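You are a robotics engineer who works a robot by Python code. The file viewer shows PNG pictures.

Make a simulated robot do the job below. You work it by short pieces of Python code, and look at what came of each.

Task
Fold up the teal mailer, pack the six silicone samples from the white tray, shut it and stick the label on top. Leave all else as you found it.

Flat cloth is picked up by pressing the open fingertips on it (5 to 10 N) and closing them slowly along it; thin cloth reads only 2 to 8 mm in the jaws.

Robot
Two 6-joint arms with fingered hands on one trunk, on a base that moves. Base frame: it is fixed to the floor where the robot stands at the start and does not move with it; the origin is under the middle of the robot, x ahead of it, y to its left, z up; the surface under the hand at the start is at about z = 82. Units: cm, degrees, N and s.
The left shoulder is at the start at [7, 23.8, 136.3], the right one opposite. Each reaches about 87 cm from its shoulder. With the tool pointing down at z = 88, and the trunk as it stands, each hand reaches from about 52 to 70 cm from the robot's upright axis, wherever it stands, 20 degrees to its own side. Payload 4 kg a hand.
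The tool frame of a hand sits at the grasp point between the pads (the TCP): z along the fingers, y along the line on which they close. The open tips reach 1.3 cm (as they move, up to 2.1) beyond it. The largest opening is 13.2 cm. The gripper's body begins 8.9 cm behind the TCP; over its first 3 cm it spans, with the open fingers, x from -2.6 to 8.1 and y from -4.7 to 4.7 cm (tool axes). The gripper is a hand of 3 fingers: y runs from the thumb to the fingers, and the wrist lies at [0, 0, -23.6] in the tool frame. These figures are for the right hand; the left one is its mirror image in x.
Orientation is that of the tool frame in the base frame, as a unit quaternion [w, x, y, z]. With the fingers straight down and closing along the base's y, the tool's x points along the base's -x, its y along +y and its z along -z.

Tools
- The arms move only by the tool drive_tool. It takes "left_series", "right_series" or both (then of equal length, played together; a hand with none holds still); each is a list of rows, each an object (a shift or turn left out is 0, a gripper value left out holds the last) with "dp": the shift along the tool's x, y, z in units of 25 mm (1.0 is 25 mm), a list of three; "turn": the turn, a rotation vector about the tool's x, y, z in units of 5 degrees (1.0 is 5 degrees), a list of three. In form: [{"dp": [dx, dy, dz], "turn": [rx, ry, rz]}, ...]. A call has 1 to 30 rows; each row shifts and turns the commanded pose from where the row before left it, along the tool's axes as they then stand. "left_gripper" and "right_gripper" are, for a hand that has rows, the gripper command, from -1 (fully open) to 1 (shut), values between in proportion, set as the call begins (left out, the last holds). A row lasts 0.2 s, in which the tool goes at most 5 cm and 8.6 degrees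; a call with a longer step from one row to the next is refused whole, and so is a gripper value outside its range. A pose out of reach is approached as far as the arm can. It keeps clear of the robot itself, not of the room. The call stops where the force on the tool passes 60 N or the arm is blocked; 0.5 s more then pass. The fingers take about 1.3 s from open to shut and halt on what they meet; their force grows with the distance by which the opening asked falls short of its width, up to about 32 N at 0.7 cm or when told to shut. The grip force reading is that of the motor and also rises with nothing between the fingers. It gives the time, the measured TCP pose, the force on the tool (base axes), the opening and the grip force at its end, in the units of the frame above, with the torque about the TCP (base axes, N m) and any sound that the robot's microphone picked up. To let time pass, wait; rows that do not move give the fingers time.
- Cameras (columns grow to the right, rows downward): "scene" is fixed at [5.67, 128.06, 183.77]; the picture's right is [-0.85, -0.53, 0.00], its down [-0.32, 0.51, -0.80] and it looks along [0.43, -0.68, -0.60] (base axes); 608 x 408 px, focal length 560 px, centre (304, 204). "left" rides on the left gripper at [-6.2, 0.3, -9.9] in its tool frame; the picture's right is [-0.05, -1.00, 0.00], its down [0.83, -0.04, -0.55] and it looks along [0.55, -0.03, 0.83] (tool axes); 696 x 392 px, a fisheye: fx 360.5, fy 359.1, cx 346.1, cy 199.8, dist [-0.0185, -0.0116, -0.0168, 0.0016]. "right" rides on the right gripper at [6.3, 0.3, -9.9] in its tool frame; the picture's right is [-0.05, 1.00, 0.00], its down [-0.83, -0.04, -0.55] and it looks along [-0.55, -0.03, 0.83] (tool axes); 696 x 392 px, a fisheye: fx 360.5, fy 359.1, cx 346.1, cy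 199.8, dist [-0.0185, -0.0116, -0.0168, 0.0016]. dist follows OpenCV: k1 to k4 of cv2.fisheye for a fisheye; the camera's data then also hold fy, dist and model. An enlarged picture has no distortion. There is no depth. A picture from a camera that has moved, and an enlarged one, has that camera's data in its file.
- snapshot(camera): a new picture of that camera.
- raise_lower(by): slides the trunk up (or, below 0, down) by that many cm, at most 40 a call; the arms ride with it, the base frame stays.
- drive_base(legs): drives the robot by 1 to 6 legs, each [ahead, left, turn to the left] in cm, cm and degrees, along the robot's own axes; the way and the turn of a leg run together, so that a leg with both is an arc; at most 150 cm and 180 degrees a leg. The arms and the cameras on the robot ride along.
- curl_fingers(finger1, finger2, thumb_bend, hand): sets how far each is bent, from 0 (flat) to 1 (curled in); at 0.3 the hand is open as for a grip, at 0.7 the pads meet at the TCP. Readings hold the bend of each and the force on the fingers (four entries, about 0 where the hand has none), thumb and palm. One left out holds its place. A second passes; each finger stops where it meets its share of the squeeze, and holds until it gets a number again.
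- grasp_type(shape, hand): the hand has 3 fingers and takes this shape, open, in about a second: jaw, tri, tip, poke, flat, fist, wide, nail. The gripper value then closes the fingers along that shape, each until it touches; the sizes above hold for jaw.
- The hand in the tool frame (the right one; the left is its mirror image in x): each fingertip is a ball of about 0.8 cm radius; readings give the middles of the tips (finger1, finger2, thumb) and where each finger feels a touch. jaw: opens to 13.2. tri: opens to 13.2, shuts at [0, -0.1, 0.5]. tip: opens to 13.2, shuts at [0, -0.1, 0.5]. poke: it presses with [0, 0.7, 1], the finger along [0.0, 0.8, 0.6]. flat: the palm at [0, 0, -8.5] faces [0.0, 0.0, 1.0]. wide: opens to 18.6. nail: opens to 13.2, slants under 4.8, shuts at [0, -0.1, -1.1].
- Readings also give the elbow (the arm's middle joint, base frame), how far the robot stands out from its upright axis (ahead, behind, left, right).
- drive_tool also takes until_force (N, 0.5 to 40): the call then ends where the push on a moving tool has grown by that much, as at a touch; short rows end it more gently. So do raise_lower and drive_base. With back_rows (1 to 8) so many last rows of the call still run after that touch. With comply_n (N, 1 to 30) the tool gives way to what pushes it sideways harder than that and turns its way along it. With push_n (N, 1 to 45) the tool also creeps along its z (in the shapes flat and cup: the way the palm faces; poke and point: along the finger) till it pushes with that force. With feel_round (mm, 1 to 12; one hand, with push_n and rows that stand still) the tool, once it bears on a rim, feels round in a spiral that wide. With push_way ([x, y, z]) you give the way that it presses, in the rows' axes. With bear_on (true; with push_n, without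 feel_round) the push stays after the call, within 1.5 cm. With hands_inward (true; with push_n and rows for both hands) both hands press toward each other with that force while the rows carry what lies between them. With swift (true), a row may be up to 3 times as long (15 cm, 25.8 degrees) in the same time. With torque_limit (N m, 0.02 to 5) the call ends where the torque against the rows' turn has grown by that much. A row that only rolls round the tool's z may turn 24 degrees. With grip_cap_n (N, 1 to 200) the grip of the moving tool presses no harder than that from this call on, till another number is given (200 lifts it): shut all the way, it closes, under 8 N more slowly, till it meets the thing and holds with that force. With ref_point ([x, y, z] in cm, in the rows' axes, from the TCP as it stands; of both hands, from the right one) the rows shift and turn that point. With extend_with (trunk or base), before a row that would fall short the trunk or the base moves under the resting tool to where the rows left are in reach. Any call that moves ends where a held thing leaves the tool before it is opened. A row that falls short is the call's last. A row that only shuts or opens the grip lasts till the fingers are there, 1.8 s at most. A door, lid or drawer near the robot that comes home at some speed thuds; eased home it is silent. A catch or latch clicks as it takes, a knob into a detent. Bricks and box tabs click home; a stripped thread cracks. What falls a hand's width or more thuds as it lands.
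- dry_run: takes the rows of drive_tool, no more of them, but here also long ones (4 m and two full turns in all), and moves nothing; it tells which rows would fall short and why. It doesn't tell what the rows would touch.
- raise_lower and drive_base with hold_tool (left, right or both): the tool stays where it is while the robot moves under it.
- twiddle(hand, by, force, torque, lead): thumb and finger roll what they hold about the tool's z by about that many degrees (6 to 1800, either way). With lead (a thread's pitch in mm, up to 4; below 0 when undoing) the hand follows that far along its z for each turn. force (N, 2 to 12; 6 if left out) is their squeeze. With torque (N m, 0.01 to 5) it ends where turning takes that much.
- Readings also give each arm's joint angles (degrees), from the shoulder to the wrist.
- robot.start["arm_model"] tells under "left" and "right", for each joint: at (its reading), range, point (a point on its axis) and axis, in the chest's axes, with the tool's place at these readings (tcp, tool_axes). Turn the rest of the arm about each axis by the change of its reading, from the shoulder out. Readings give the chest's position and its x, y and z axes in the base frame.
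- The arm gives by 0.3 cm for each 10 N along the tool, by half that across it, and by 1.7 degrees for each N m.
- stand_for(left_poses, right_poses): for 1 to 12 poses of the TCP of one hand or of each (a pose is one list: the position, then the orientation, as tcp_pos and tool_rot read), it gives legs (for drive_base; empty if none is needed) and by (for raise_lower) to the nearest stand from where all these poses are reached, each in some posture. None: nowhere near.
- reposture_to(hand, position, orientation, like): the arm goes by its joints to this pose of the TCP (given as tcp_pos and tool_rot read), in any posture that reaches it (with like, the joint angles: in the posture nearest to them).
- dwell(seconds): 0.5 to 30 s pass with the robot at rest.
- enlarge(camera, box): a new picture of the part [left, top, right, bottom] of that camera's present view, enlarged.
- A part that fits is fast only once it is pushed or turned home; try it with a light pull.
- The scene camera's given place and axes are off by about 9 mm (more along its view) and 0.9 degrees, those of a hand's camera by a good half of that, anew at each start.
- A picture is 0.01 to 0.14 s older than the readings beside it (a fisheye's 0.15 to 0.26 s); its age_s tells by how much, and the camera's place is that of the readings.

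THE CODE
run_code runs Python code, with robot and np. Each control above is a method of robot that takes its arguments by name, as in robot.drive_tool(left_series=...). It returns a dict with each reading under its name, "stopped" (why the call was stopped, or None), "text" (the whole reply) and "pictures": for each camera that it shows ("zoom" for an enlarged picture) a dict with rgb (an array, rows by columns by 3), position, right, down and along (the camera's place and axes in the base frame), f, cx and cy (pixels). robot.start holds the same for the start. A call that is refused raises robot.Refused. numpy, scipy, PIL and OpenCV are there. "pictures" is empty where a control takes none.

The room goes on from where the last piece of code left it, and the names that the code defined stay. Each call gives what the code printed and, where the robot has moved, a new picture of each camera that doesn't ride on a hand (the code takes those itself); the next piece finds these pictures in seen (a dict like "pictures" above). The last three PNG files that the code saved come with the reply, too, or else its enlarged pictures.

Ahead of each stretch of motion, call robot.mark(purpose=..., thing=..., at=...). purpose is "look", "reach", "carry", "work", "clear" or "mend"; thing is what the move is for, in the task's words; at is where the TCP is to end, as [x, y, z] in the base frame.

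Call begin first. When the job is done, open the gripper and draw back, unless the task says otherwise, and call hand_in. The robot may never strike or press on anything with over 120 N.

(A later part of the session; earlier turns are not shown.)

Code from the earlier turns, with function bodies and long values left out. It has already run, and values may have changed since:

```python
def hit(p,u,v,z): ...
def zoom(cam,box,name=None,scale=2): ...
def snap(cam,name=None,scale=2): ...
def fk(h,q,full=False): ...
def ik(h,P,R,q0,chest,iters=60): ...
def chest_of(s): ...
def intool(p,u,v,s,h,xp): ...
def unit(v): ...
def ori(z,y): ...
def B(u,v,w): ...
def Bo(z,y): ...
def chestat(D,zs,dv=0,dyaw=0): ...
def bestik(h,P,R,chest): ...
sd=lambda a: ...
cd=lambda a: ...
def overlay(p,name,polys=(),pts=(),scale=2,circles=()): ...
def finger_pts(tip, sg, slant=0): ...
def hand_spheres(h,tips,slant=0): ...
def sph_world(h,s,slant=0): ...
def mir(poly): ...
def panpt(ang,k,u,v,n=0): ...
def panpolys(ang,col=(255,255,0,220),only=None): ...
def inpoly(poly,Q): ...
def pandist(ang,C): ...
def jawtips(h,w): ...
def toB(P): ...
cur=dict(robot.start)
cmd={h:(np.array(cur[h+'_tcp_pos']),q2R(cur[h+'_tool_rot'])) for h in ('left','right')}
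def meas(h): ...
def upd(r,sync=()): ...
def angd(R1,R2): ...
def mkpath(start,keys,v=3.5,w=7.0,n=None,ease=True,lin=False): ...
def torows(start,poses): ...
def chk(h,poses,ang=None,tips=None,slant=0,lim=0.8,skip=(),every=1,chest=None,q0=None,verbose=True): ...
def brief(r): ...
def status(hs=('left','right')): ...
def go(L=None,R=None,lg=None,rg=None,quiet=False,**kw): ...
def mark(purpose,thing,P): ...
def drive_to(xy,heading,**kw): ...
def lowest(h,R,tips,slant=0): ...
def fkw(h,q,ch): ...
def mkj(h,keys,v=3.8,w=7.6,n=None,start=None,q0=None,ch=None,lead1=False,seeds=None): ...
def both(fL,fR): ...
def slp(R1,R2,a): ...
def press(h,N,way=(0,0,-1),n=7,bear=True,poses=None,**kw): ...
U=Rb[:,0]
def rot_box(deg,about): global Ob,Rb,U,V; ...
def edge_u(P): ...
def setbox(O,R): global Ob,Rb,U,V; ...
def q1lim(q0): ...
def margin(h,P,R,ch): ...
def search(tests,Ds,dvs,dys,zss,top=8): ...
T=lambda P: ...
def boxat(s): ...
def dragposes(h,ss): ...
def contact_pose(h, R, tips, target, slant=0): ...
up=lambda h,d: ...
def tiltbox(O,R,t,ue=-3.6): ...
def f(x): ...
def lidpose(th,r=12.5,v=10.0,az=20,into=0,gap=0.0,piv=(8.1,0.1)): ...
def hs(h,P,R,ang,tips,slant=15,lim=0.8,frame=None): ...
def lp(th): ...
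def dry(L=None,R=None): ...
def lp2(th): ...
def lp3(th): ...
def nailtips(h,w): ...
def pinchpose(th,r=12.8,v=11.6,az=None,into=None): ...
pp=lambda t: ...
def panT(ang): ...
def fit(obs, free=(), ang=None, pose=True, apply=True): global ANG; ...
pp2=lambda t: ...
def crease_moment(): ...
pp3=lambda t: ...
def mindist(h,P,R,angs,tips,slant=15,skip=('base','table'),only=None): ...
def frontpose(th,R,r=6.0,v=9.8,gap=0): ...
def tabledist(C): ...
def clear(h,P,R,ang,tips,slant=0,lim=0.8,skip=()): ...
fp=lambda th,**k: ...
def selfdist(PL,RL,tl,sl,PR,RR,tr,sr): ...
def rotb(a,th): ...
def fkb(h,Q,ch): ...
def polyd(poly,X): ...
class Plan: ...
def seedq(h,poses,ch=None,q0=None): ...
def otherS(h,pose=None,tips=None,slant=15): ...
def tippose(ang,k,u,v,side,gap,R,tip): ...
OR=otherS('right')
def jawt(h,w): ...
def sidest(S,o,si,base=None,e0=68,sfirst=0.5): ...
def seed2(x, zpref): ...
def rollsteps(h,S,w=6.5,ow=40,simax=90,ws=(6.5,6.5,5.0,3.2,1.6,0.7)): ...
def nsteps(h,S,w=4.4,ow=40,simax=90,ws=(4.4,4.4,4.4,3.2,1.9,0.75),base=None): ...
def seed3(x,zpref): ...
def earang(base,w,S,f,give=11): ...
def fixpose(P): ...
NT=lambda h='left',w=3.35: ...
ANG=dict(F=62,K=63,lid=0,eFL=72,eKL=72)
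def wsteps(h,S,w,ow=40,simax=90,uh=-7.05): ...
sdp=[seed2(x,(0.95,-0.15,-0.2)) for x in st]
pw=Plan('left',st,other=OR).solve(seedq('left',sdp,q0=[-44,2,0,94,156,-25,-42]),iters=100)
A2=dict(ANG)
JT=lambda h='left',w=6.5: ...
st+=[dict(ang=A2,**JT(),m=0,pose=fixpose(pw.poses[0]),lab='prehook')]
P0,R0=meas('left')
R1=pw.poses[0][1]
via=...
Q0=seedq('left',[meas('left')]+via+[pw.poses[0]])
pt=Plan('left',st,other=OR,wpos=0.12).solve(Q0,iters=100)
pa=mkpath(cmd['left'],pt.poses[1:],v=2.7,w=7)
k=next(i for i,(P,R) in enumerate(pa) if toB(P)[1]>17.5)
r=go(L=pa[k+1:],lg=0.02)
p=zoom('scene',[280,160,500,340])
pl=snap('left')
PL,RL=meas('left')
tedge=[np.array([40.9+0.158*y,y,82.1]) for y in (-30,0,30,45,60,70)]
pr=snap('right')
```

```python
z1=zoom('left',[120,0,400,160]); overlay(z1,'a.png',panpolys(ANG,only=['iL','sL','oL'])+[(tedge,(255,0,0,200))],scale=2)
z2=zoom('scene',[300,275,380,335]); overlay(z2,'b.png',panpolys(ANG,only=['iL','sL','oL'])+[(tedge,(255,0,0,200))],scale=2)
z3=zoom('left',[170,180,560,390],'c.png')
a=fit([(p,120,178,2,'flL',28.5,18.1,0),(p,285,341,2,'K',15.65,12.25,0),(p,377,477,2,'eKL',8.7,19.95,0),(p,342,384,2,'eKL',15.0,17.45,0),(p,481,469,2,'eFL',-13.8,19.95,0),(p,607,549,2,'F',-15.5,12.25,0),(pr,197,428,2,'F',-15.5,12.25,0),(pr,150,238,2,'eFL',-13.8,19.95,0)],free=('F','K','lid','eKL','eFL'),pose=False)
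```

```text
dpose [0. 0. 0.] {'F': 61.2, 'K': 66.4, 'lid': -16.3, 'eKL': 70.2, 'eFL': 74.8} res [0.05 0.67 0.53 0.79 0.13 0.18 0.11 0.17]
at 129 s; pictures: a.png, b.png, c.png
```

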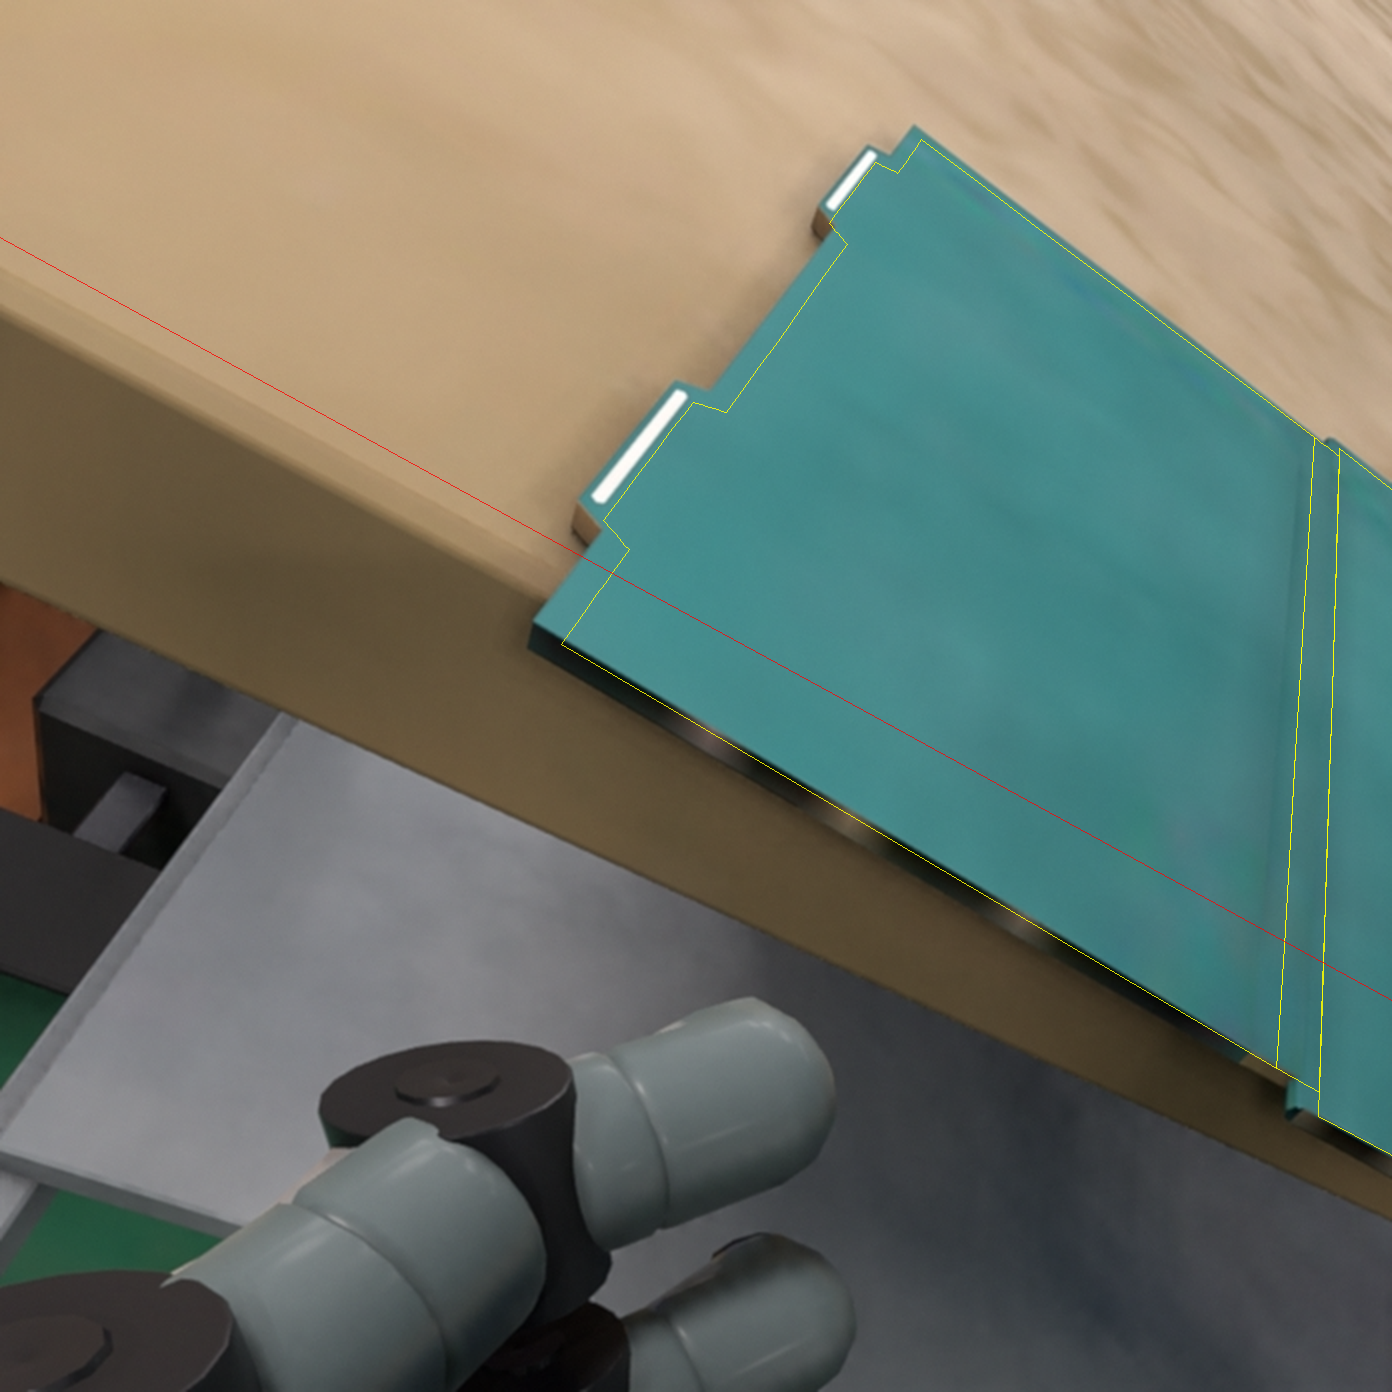

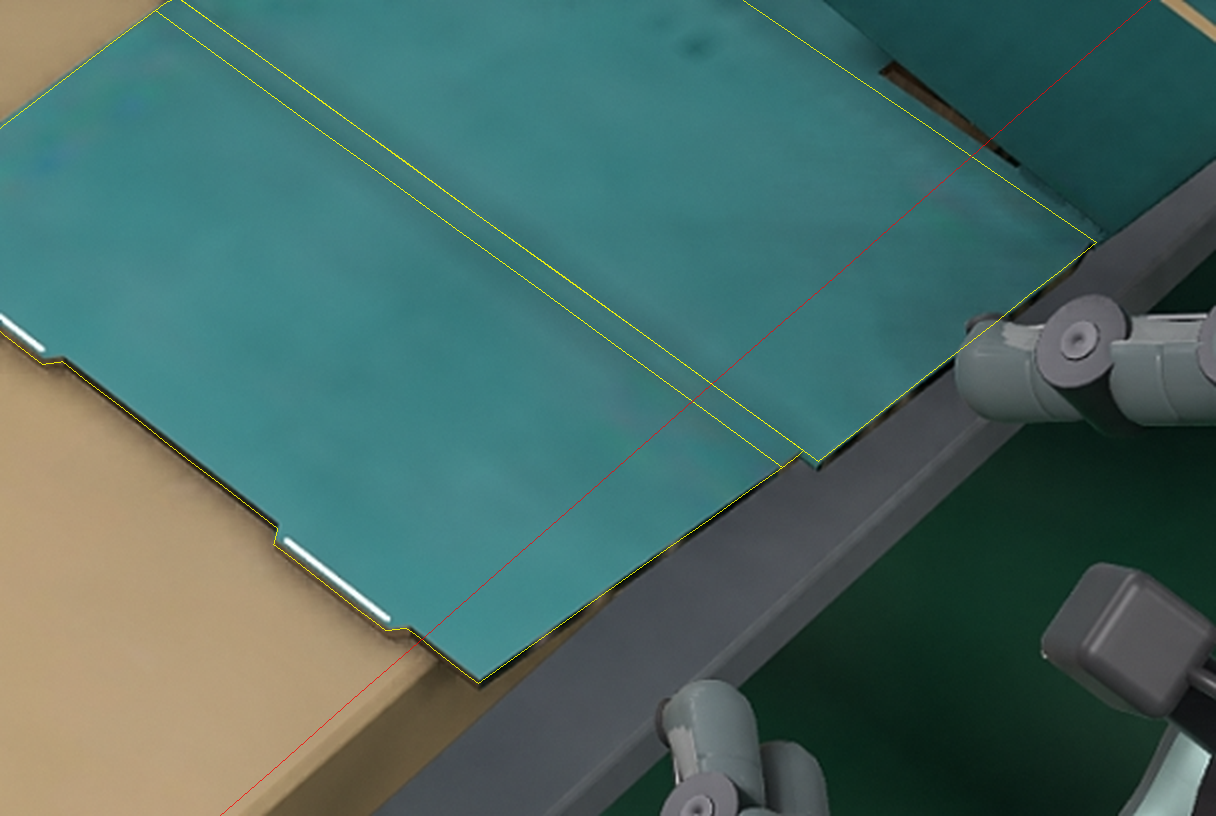

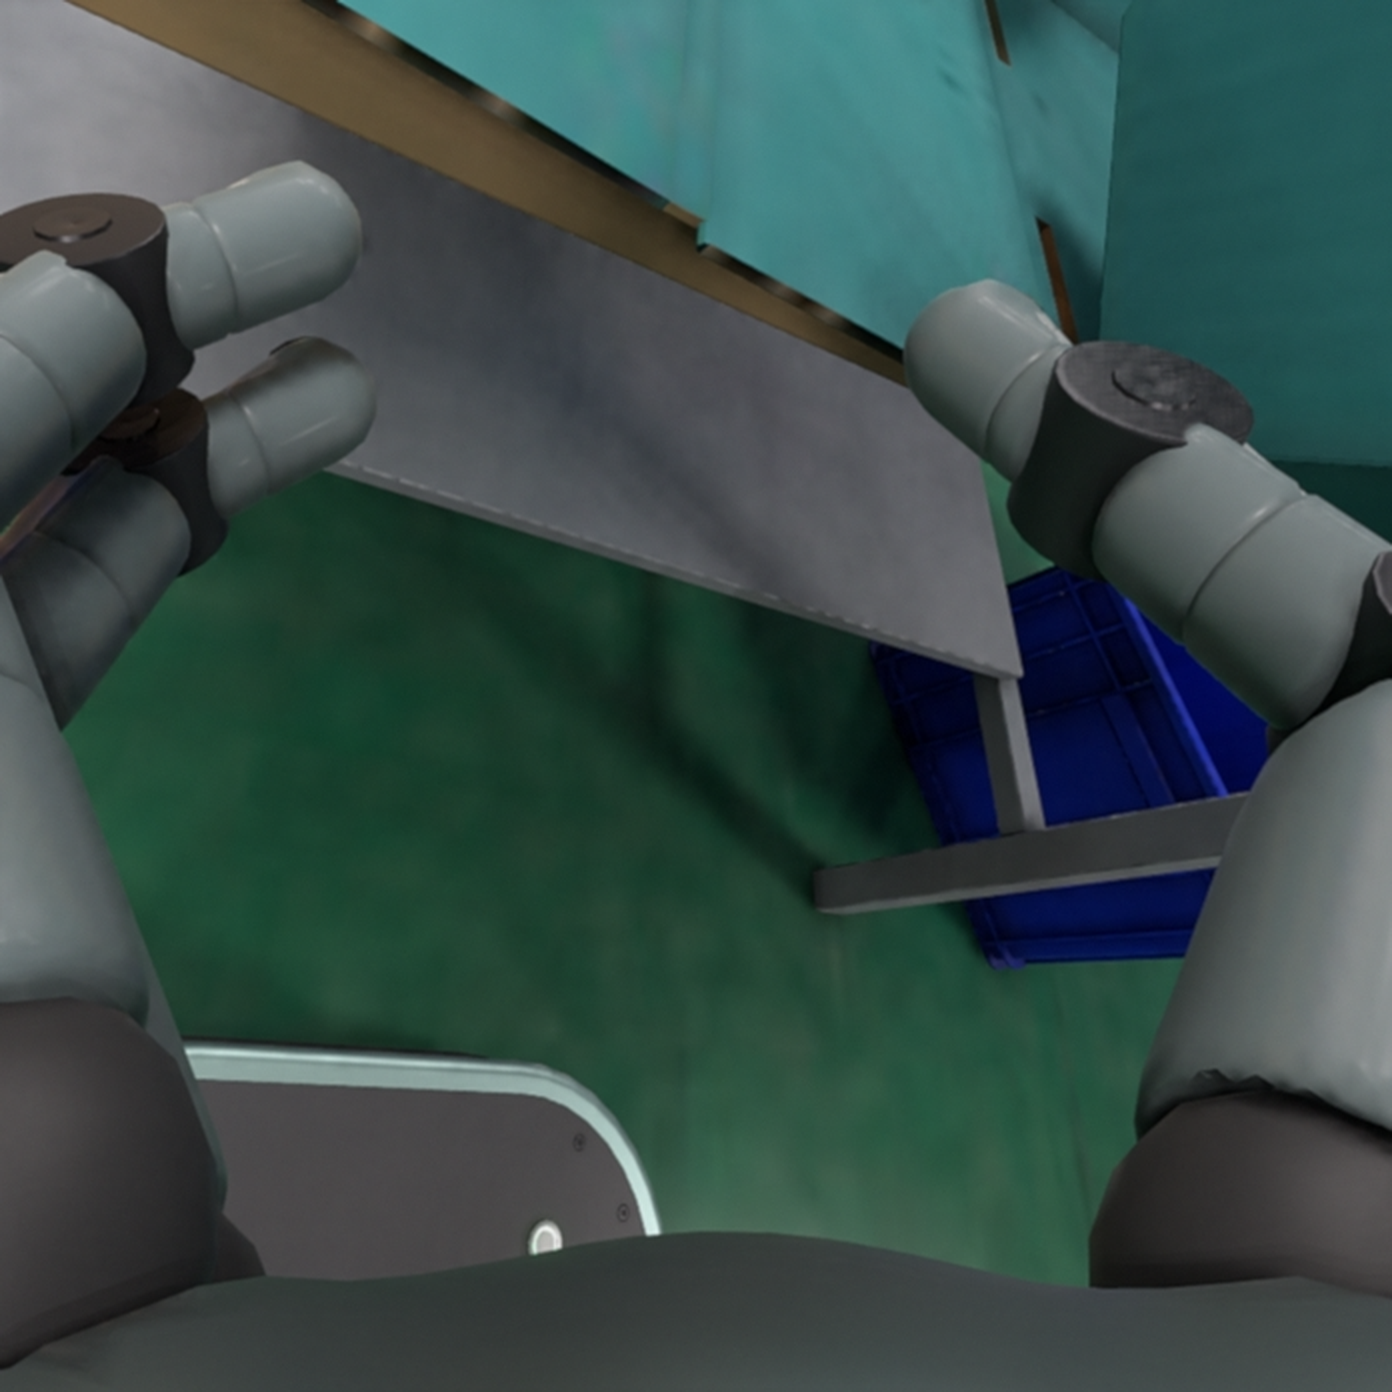

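```python
print('f1 DIP',intool(z1,447/2,1081/2,cur,'left',-2.25),'f1 PIP',intool(z1,45/2,1350/2,cur,'left',-2.3),'th DIP',intool(z3,1152/2,385/2,cur,'left',-1.05))
print('model',np.array(finger_pts([-1.21,4.02,0.01],1,42)).round(2))
for u,v in ((0,318),(300,478),(530,603)): print('face top',toB(hit(z1,u/2,v/2,81.8)),edge_u(hit(z1,u/2,v/2,81.8)))
for u,v in ((534,622),(900,838),(1250,1048)): print('board edge',toB(hit(z1,u/2,v/2,82.3)))
for u,v in ((275,815),(435,665)): print('scene face top',edge_u(hit(z2,u/2,v/2,81.8)))
a=fit([(p,120,178,2,'flL',28.5,18.1,0),(p,283,339,2,'K',15.65,12.25,0),(p,375,470,2,'eKL',8.7,19.95,0),(p,342,384,2,'eKL',15.0,17.45,0),(p,481,469,2,'eFL',-13.8,19.95,0),(p,607,549,2,'F',-15.5,12.25,0),(pr,197,428,2,'F',-15.5,12.25,0),(pr,150,238,2,'eFL',-13.8,19.95,0)],free=('F','K','lid','eKL','eFL'),ang=dict(ANG,K=57,lid=0),pose=False)
overlay(p,'a.png',panpolys(ANG),scale=2)
```

```text
f1 DIP [-2.25  5.13 -2.13] f1 PIP [-2.3   5.58 -5.15] th DIP [-1.05 -4.82 -2.08]
model [[-1.21  3.55 -9.6 ]
 [-1.21  5.92 -5.2 ]
 [-1.21  5.83 -2.  ]
 [-1.21  4.02  0.01]]
face top [-6.85 32.37 -0.3 ] -0.47803592488065616
face top [-6.74 30.32 -0.3 ] -0.49977298684267435
face top [-6.68 28.48 -0.3 ] -0.5489187064501797
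board edge [-7.55 28.23  0.2 ]
board edge [-7.69 24.92  0.2 ]
board edge [-7.89 21.01  0.2 ]
scene face top -0.4986503951914486
scene face top -0.3743445292720962
dpose [0. 0. 0.] {'F': 61.2, 'K': 64.9, 'lid': -13.8, 'eKL': 70.8, 'eFL': 74.8} res [0.11 0.61 0.75 0.98 0.13 0.18 0.11 0.17]
at 129 s; pictures: a.png
```

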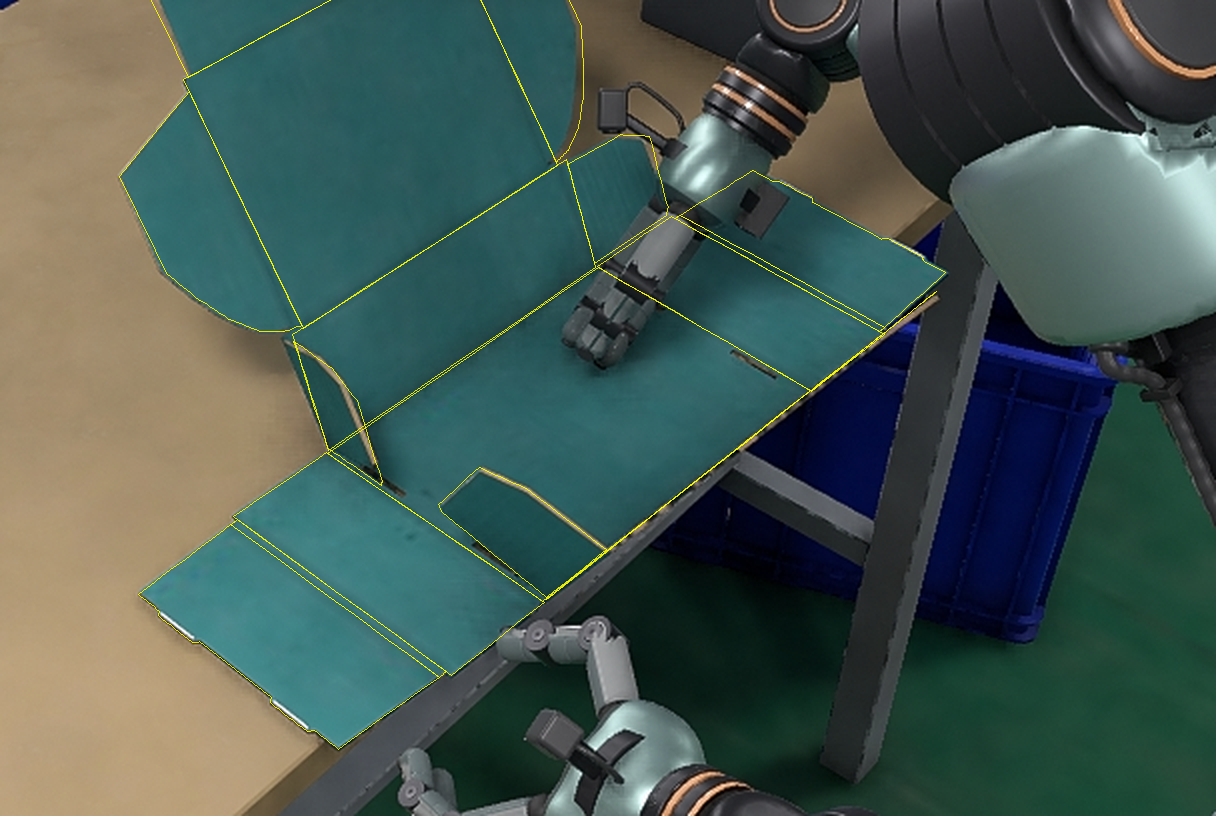

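```python
a=fit([(p,120,178,2,'flL',28.5,18.1,0),(p,283,339,2,'K',15.65,12.25,0),(p,375,470,2,'eKL',8.7,19.95,0),(p,342,384,2,'eKL',13.8,19.95,0),(p,481,469,2,'eFL',-13.8,19.95,0),(p,607,549,2,'F',-15.5,12.25,0),(pr,197,428,2,'F',-15.5,12.25,0),(pr,150,238,2,'eFL',-13.8,19.95,0)],free=('F','K','lid','eKL','eFL'),ang=dict(ANG,K=57,lid=0),pose=False)
def tabledist(C):
    e=edge_u(C)+0.47-0.3; z=C[:,2]-82.1+0.3
    return np.hypot(np.maximum(-e,0),np.maximum(z,0))+np.minimum(np.maximum(-e,z),0)-0.3
def ntips(h,w):
    m=1 if h=='right' else -1; y=w/2+0.8; z=np.interp(w,[4.8,6.42,9,13.2],[-1.15,-0.02,0.6,0.5])
    return [[1.2*m,y,z],[-1.2*m,y,z],[0,-y-.12,z-0.08]]
HN_=lambda h,w: dict(tips=ntips(h,w),slant=float(np.interp(w,[4.8,6.42,9],[72,25,10])))
def wsteps(h,S,w,ow=36,simax=90,uh=-7.55):
    sg=1 if S=='L' else -1; V2=lambda a,b:(sg*a,sg*b); st=[]
    fc=lambda g,ur=(-6.6,-2):('f','i'+S,-1,ur,V2(25,27.2),g)
    tc=lambda g:('th','o'+S,1,(-7.0,-2),V2(17.6,19.4),g)
    add=lambda a,con,lab,**k: st.append(dict(ang=a,**HN_(h,w),con=con,lab=lab,**{'m':0.8,**k}))
    add(sidest(S,0,0,e0=73),[fc(0.35,(uh,uh+0.02)),tc(0.8)],'hook',mg={'table':0.15},md=0.15,slip=0)
    add(sidest(S,4,0,e0=73),[fc(0,(uh,uh+0.3)),tc(0.8)],'4',mg={'table':0.2},slip=0)
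    for o in np.linspace(4,ow,5)[1:]: add(sidest(S,o,0,e0=73),[fc(0),tc(0.8*(o<ow))],'%d/0'%o,mg={'table':0.3},slip=0.2)
    for si in np.linspace(0,simax,7)[1:]: add(sidest(S,ow,si,e0=73),[fc(0),tc(0)],'%d/%d'%(ow,si))
    return st
st=[dict(ang=ANG,**HN_('left',6.42),pose=fixpose(meas('left')),m=0,lab='now')]+wsteps('left','L',6.42)
sdp=[meas('left')]+[seed2(x,(0.95,-0.15,-0.2)) for x in st[1:]]
pw=Plan('left',st,other=OR).solve(seedq('left',sdp),iters=100); pw.show(lim=0.8)
```

```text
dpose [-0.  0.  0.] {'F': 61.2, 'K': 58.0, 'lid': -2.4, 'eKL': 70.0, 'eFL': 74.8} res [0.24 0.27 0.09 0.1  0.13 0.18 0.11 0.17]
0 now P [-10.6  21.3   0.2] z [ 0.94 -0.1  -0.33] y [-0.07  0.87 -0.49] q [-47.   1.  98. 156. -22. -39.] uv [] v0.0 {}
1 hook P [-7.4 21.2 -0.2] z [ 0.95 -0.08 -0.31] y [-0.08  0.87 -0.48] q [-42.  -1.  95. 157. -21. -41.] uv [-7.4 25.3 -7.2 17.6] v0.6 {'oL': ('thtip', 0.8), 'iL': ('f1d', 0.3), 'table': ('f1tip', 0.2)}
2 4 P [-7.3 21.2  0.6] z [ 0.95 -0.07 -0.3 ] y [-0.05  0.92 -0.38] q [-43.  -1.  96. 157. -20. -48.] uv [-7.2 25.4 -7.2 17.6] v1.0 {'iL': ('f1d', -0.1), 'table': ('f1tip', 0.0)}
3 12/0 P [-7.  21.1  1.8] z [ 0.96 -0.08 -0.27] y [ 0.01  0.97 -0.25] q [-44.  -1.  98. 157. -21. -56.] uv [-6.6 25.4 -7.1 17.6] v0.4 {'iL': ('f1d', -0.1), 'table': ('f2tip', 0.1)}
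4 20/0 P [-6.7 20.8  3. ] z [ 0.97 -0.09 -0.24] y [ 0.06  0.99 -0.12] q [-44.  -1.  99. 156. -22. -64.] uv [-6.1 25.3 -7.  17.6] v0.1 {'iL': ('f1d', -0.1), 'table': ('f2tip', 0.7)}
5 28/0 P [-6.5 20.3  4.1] z [ 0.98 -0.1  -0.2 ] y [0.1  0.99 0.02] q [-44.  -2.  99. 156. -25. -73.] uv [-5.9 25.3 -7.  17.6] v0.0 {'oL': ('thtip', 0.8), 'iL': ('f1d', -0.0)}
6 36/0 P [-6.3 20.1  4.9] z [ 0.98 -0.12 -0.15] y [0.15 0.96 0.25] q [-44.  -1.  99. 156. -28. -86.] uv [-5.6 25.5 -7.  17.6] v0.3 {'oL': ('thtip', 0.0), 'iL': ('f1tip', 0.0)}
7 36/15 P [-6.  19.9  5.6] z [ 0.98 -0.17 -0.14] y [0.21 0.89 0.4 ] q [-44.   1. 100. 152. -28. -91.] uv [-5.1 25.6 -7.  17.7] v0.1 {'oL': ('thtip', 0.0), 'iL': ('f1tip', 0.0)}
8 36/30 P [-5.7 19.4  6.1] z [ 0.95 -0.23 -0.18] y [0.3  0.79 0.54] q [-44.   3. 103. 142. -25. -88.] uv [-4.5 25.6 -7.  17.7] v0.0 {'oL': ('thd', -0.1), 'iL': ('f1tip', 0.0)}
9 36/45 P [-5.3 18.9  6.6] z [ 0.92 -0.3  -0.25] y [0.39 0.66 0.65] q [-44.   5. 107. 124. -22. -79.] uv [-3.8 25.7 -7.  17.7] v0.1 {'oL': ('thd', -0.1), 'iL': ('f1tip', 0.0)}
10 36/60 P [-5.  18.2  6.9] z [ 0.88 -0.36 -0.32] y [0.47 0.5  0.73] q [-44.   7. 111. 101. -22. -63.] uv [-3.2 25.9 -7.  17.6] v0.1 {'oL': ('thd', -0.1), 'iL': ('f1tip', -0.0)}
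11 36/75 P [-4.7 17.4  7.1] z [ 0.83 -0.38 -0.41] y [0.54 0.32 0.78] q [-43.   7. 116.  74. -24. -47.] uv [-2.8 26.2 -7.  17.6] v0.1 {'oL': ('thd', -0.1), 'iL': ('f1tip', 0.0)}
12 36/90 P [-4.5 16.6  7.1] z [ 0.77 -0.38 -0.52] y [0.6  0.13 0.79] q [-42.   5. 121.  50. -32. -35.] uv [-2.4 26.6 -7.  17.6] v0.1 {'oL': ('thd', -0.1), 'iL': ('f1tip', 0.0)}
cost 8.06 viol 3.02 path 14 cm 115 deg
at 129 s; pictures: none, as the robot has not moved
```

```python
cmd['left']=meas('left')
K=[(P+U*d,R) for (P,R),d in zip(pw.poses[1:],[-0.15,-0.25,-0.35,-0.1]+[0]*8)]
pa=mkpath(cmd['left'],K[:1],v=1.2)
pb=mkpath(K[0],K[1:6],v=1.0,w=7); pc=mkpath(K[5],K[6:],v=1.2,w=7)
print(len(pa),len(pb),len(pc)); assert dry(L=pa+pb+pc)
mark('reach','left side wall of the teal mailer',pa[-1][0])
r=go(L=pa); PL,RL=meas('left'); print([toB(PL+RL@np.array(t)) for t in cur['left_fingertips']])
z1=zoom('left',[120,40,560,300]); overlay(z1,'a.png',panpolys(ANG,only=['iL','sL','oL']),scale=2)
z2=zoom('scene',[300,275,400,350]); overlay(z2,'b.png',panpolys(ANG,only=['iL','sL','oL']),scale=2)
```

```text
5 9 12
t 130.7 stopped: None
left B [-7.5  21.24 -0.28] err [ 0.06  0.05 -0.06] 0.47 F [-0.08 -0.12 -0.5 ] w 6.42 ff [0.0, 0.0, 0.1, 0.1, 0.1, 0.1] q [-43.   -1.3  95.1 158.3 -21.3 -43.1]
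   | right_still pressing with: 27 | right_touch: [-, [-1.53, 1.59, 1.0], -] | left joints allow a turn about the tool's z of: [130.0, -210.0]
[array([-7.46, 25.33, -1.2 ]), array([-8.23, 24.14, -3.14]), array([-7.27, 17.62,  1.75])]
at 131 s; pictures: scene, a.png, b.png
```

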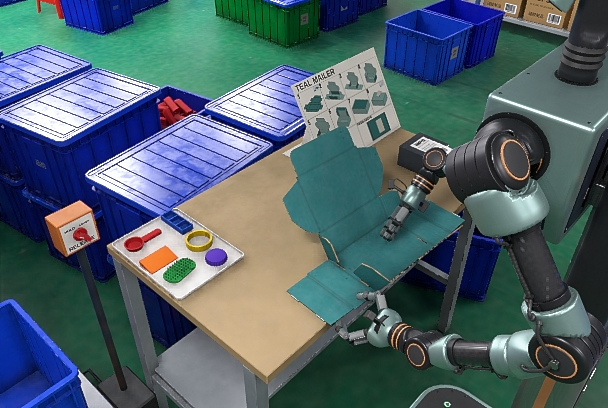

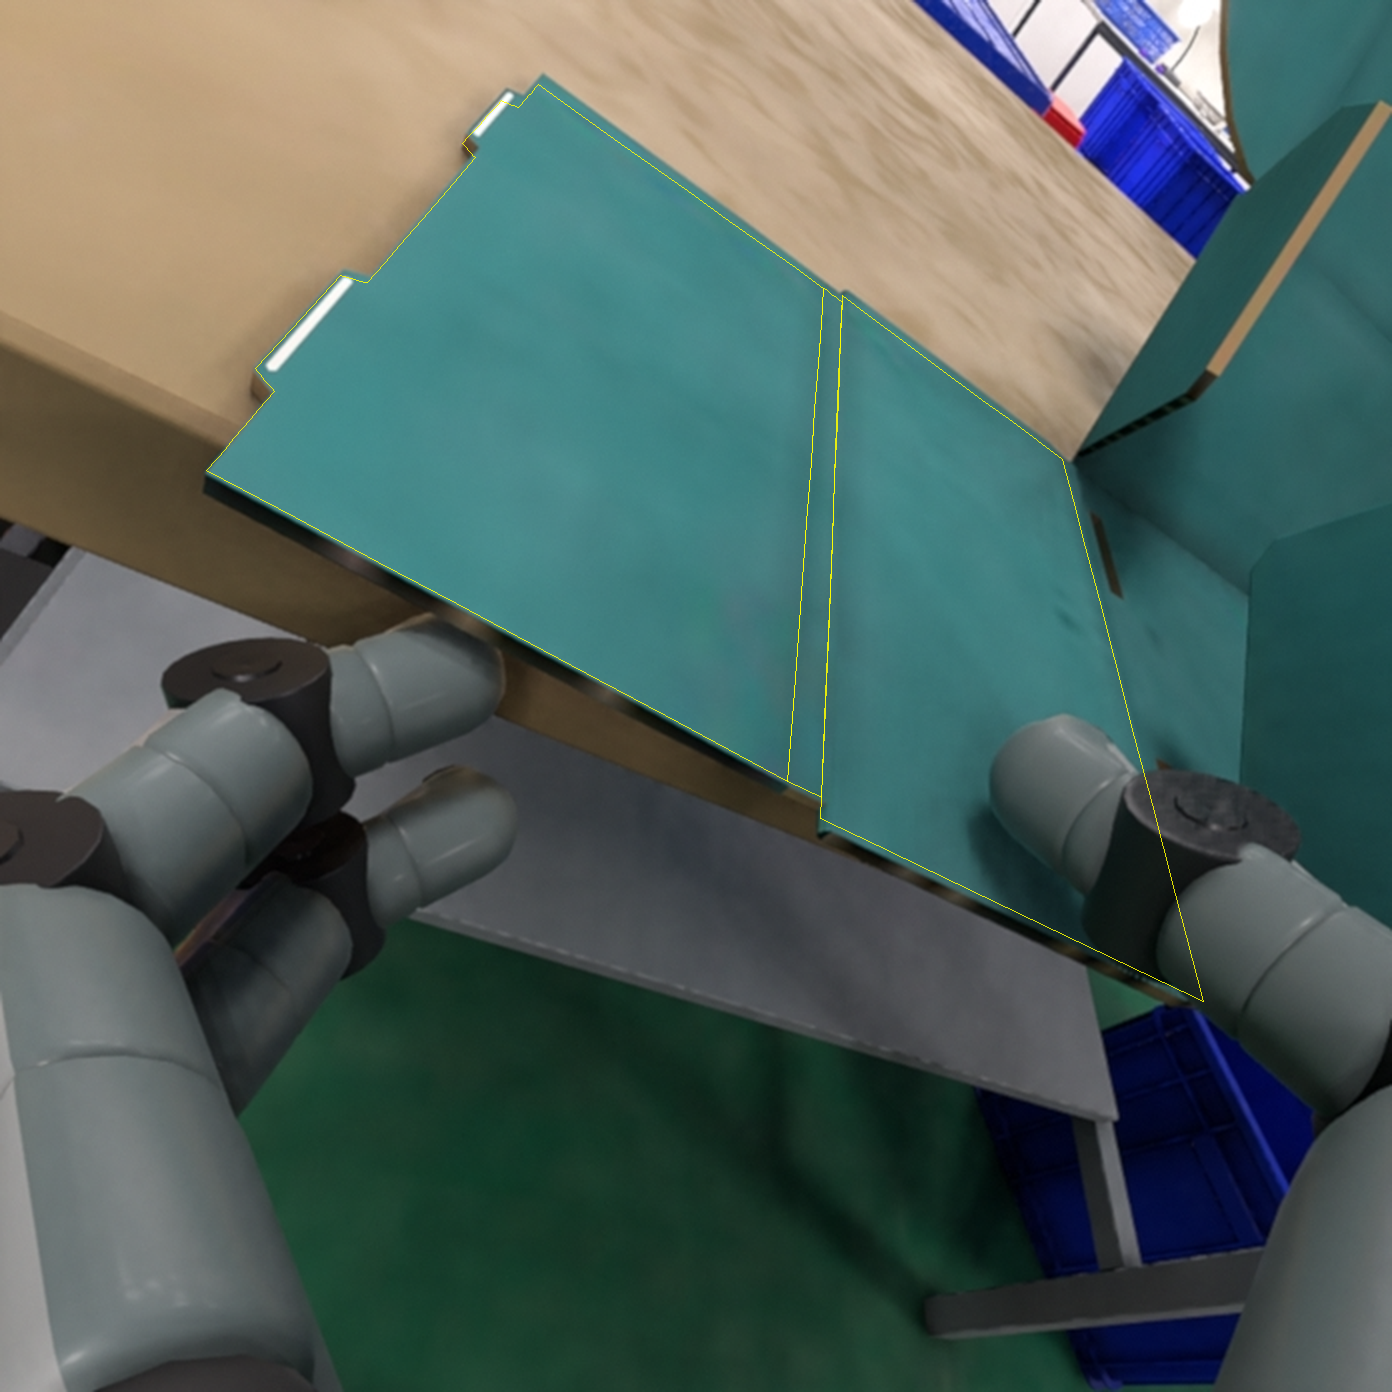

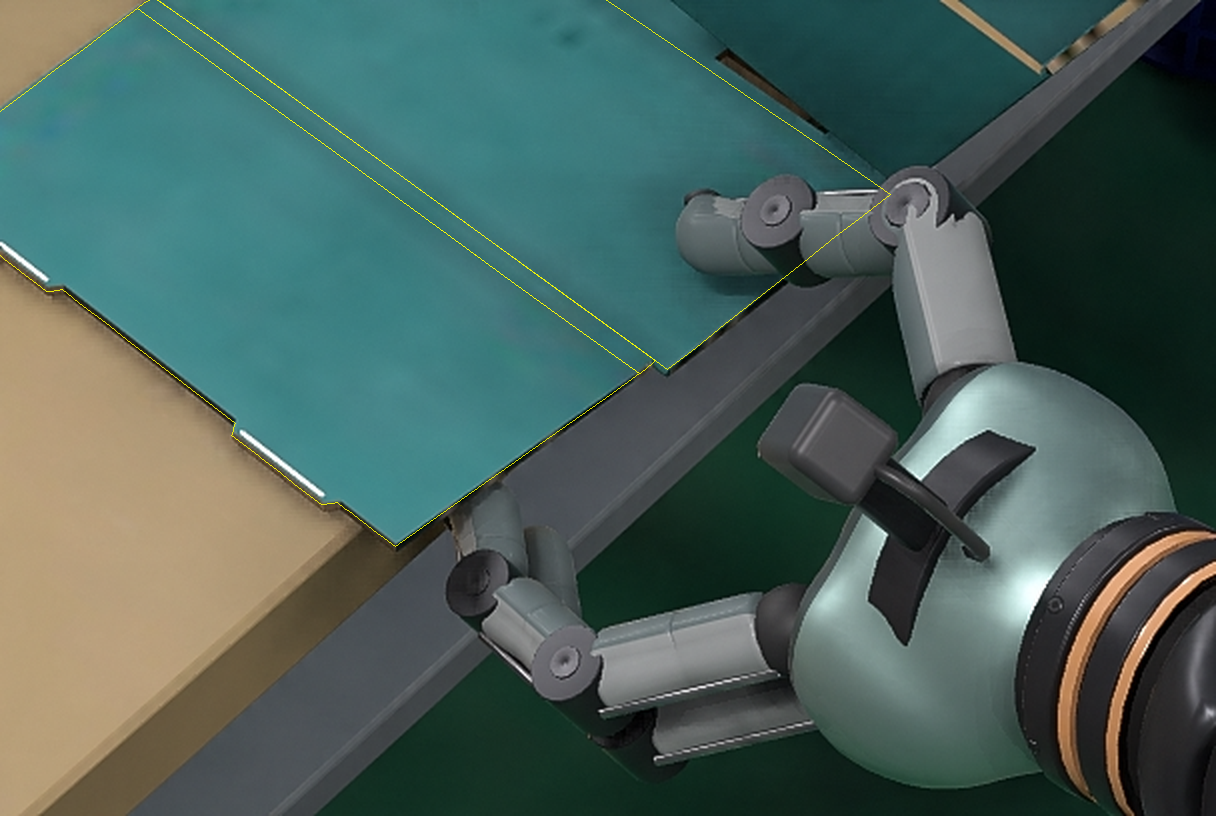

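```python
mark('work','left side wall of the teal mailer',pc[-1][0])
r=go(L=pb); status(('right',))
As=sidest('L',36,0,e0=73)
z1=snap('left'); overlay(z1,'a.png',panpolys(As),scale=2)
z2=zoom('scene',[280,230,440,350]); overlay(z2,'b.png',panpolys(As),scale=2)
```

```text
t 133.0 stopped: None
left B [-6.19 20.23  5.01] err [0.12 0.12 0.1 ] 0.21 F [-0.4   0.42 -0.9 ] w 6.52 ff [0.9, 0.1, 0.0, 0.1, 0.0, 0.1] q [-44.2  -1.2  99.  157.  -28.2 -86.5]
   | left_touch: [[-1.82, 3.68, 0.08], -, -] | right_still pressing with: 27 | right_touch: [-, [-1.57, 1.64, 0.98], -] | left joints allow a turn about the tool's z of: [80.0, -260.0]
t 133.0 stopped: None
right B [ 2.27 -4.62  2.42] err [-0.01  0.58  0.56] 1.12 F [ 1.9  -0.71 27.5 ] w 0.6 ff [0.0, 27.1, 0.0, 0.1, 0.0, 0.0] q [ -5.8  -1.4  95.5  44.1 -83.4  65. ]
   | left_touch: [[-1.82, 3.68, 0.08], -, -] | right_still pressing with: 27 | right_touch: [-, [-1.57, 1.64, 0.98], -] | left joints allow a turn about the tool's z of: [80.0, -260.0]
at 133 s; pictures: scene, a.png, b.png
```

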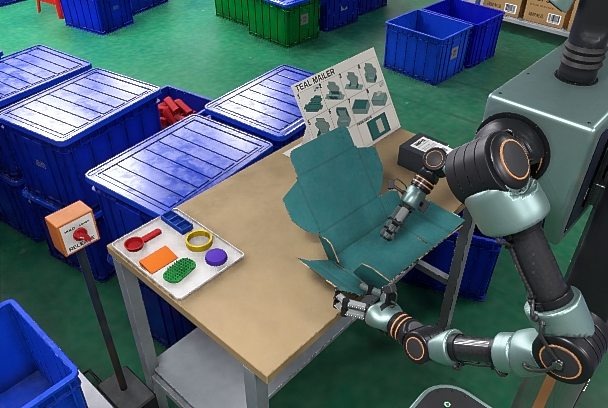

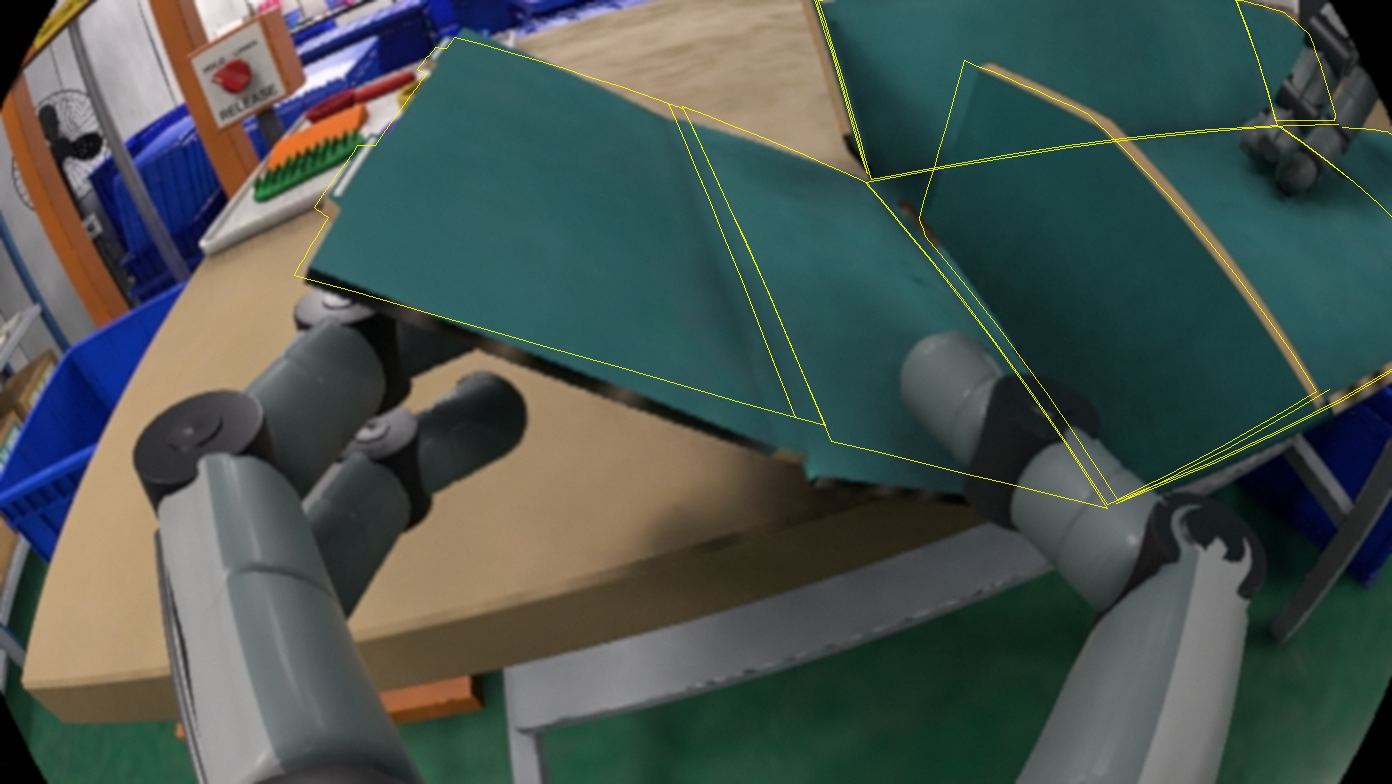

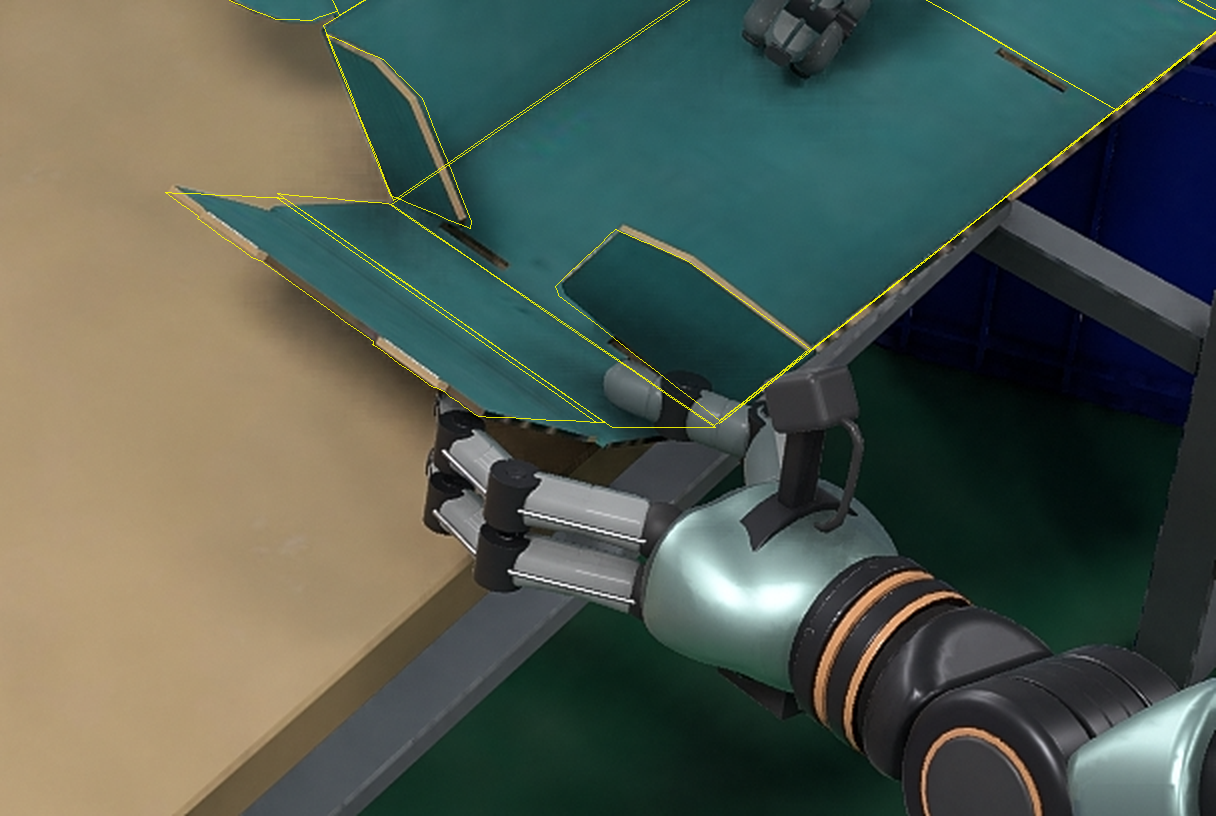

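```python
a=fit([(z2,175,187,2,'iL',7.5,28,0),(z2,481,413,2,'iL',-7.5,28,0),(z2,603,444,2,'oL',-8.2,20.05,0),(z1,309,275,2,'iL',-7.5,28,0),(z1,812,484,2,'oL',-8.2,20.05,0),(z1,458,34,2,'iL',7.5,28,0)],free=('oL','sL'),ang=dict(ANG,oL=27,sL=20),pose=False,apply=False)
r=go(L=pc); status(('right',))
As=sidest('L',36,90,e0=73)
z1=snap('left'); overlay(z1,'a.png',panpolys(As),scale=2)
z2=zoom('scene',[280,230,440,350]); overlay(z2,'b.png',panpolys(As),scale=2)
z3=zoom('left',[200,60,620,330],'c.png')
```

```text
dpose [-0. -0.  0.] {'oL': 30.0, 'sL': 12.9} res [0.22 0.04 0.11 0.16 0.12 0.04]
t 135.8 stopped: None
left B [-4.43 16.69  7.03] err [ 0.05  0.11 -0.05] 0.39 F [-0.53  1.01  1.2 ] w 6.45 ff [1.7, 0.0, 0.0, 0.0, 1.3, 0.0] q [-42.6   4.6 121.1  50.6 -31.7 -34.8]
   | left_touch: [[-1.53, 4.12, 1.06], -, [0.69, -5.11, -1.24]] | right_still pressing with: 27 | right_touch: [-, [-1.62, 1.65, 0.94], -] | left joints allow a turn about the tool's z of: [130.0, -200.0]
t 135.8 stopped: None
right B [ 2.25 -4.61  2.43] err [-0.02  0.59  0.57] 1.12 F [ 1.89 -0.2  27.  ] w 0.6 ff [0.1, 27.2, 0.0, 0.0, 0.0, 0.0] q [ -5.8  -1.4  95.5  44.1 -83.4  65.1]
   | left_touch: [[-1.53, 4.12, 1.06], -, [0.69, -5.11, -1.24]] | right_still pressing with: 27 | right_touch: [-, [-1.62, 1.65, 0.94], -] | left joints allow a turn about the tool's z of: [130.0, -200.0]
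at 136 s; pictures: scene, a.png, b.png, c.png
```

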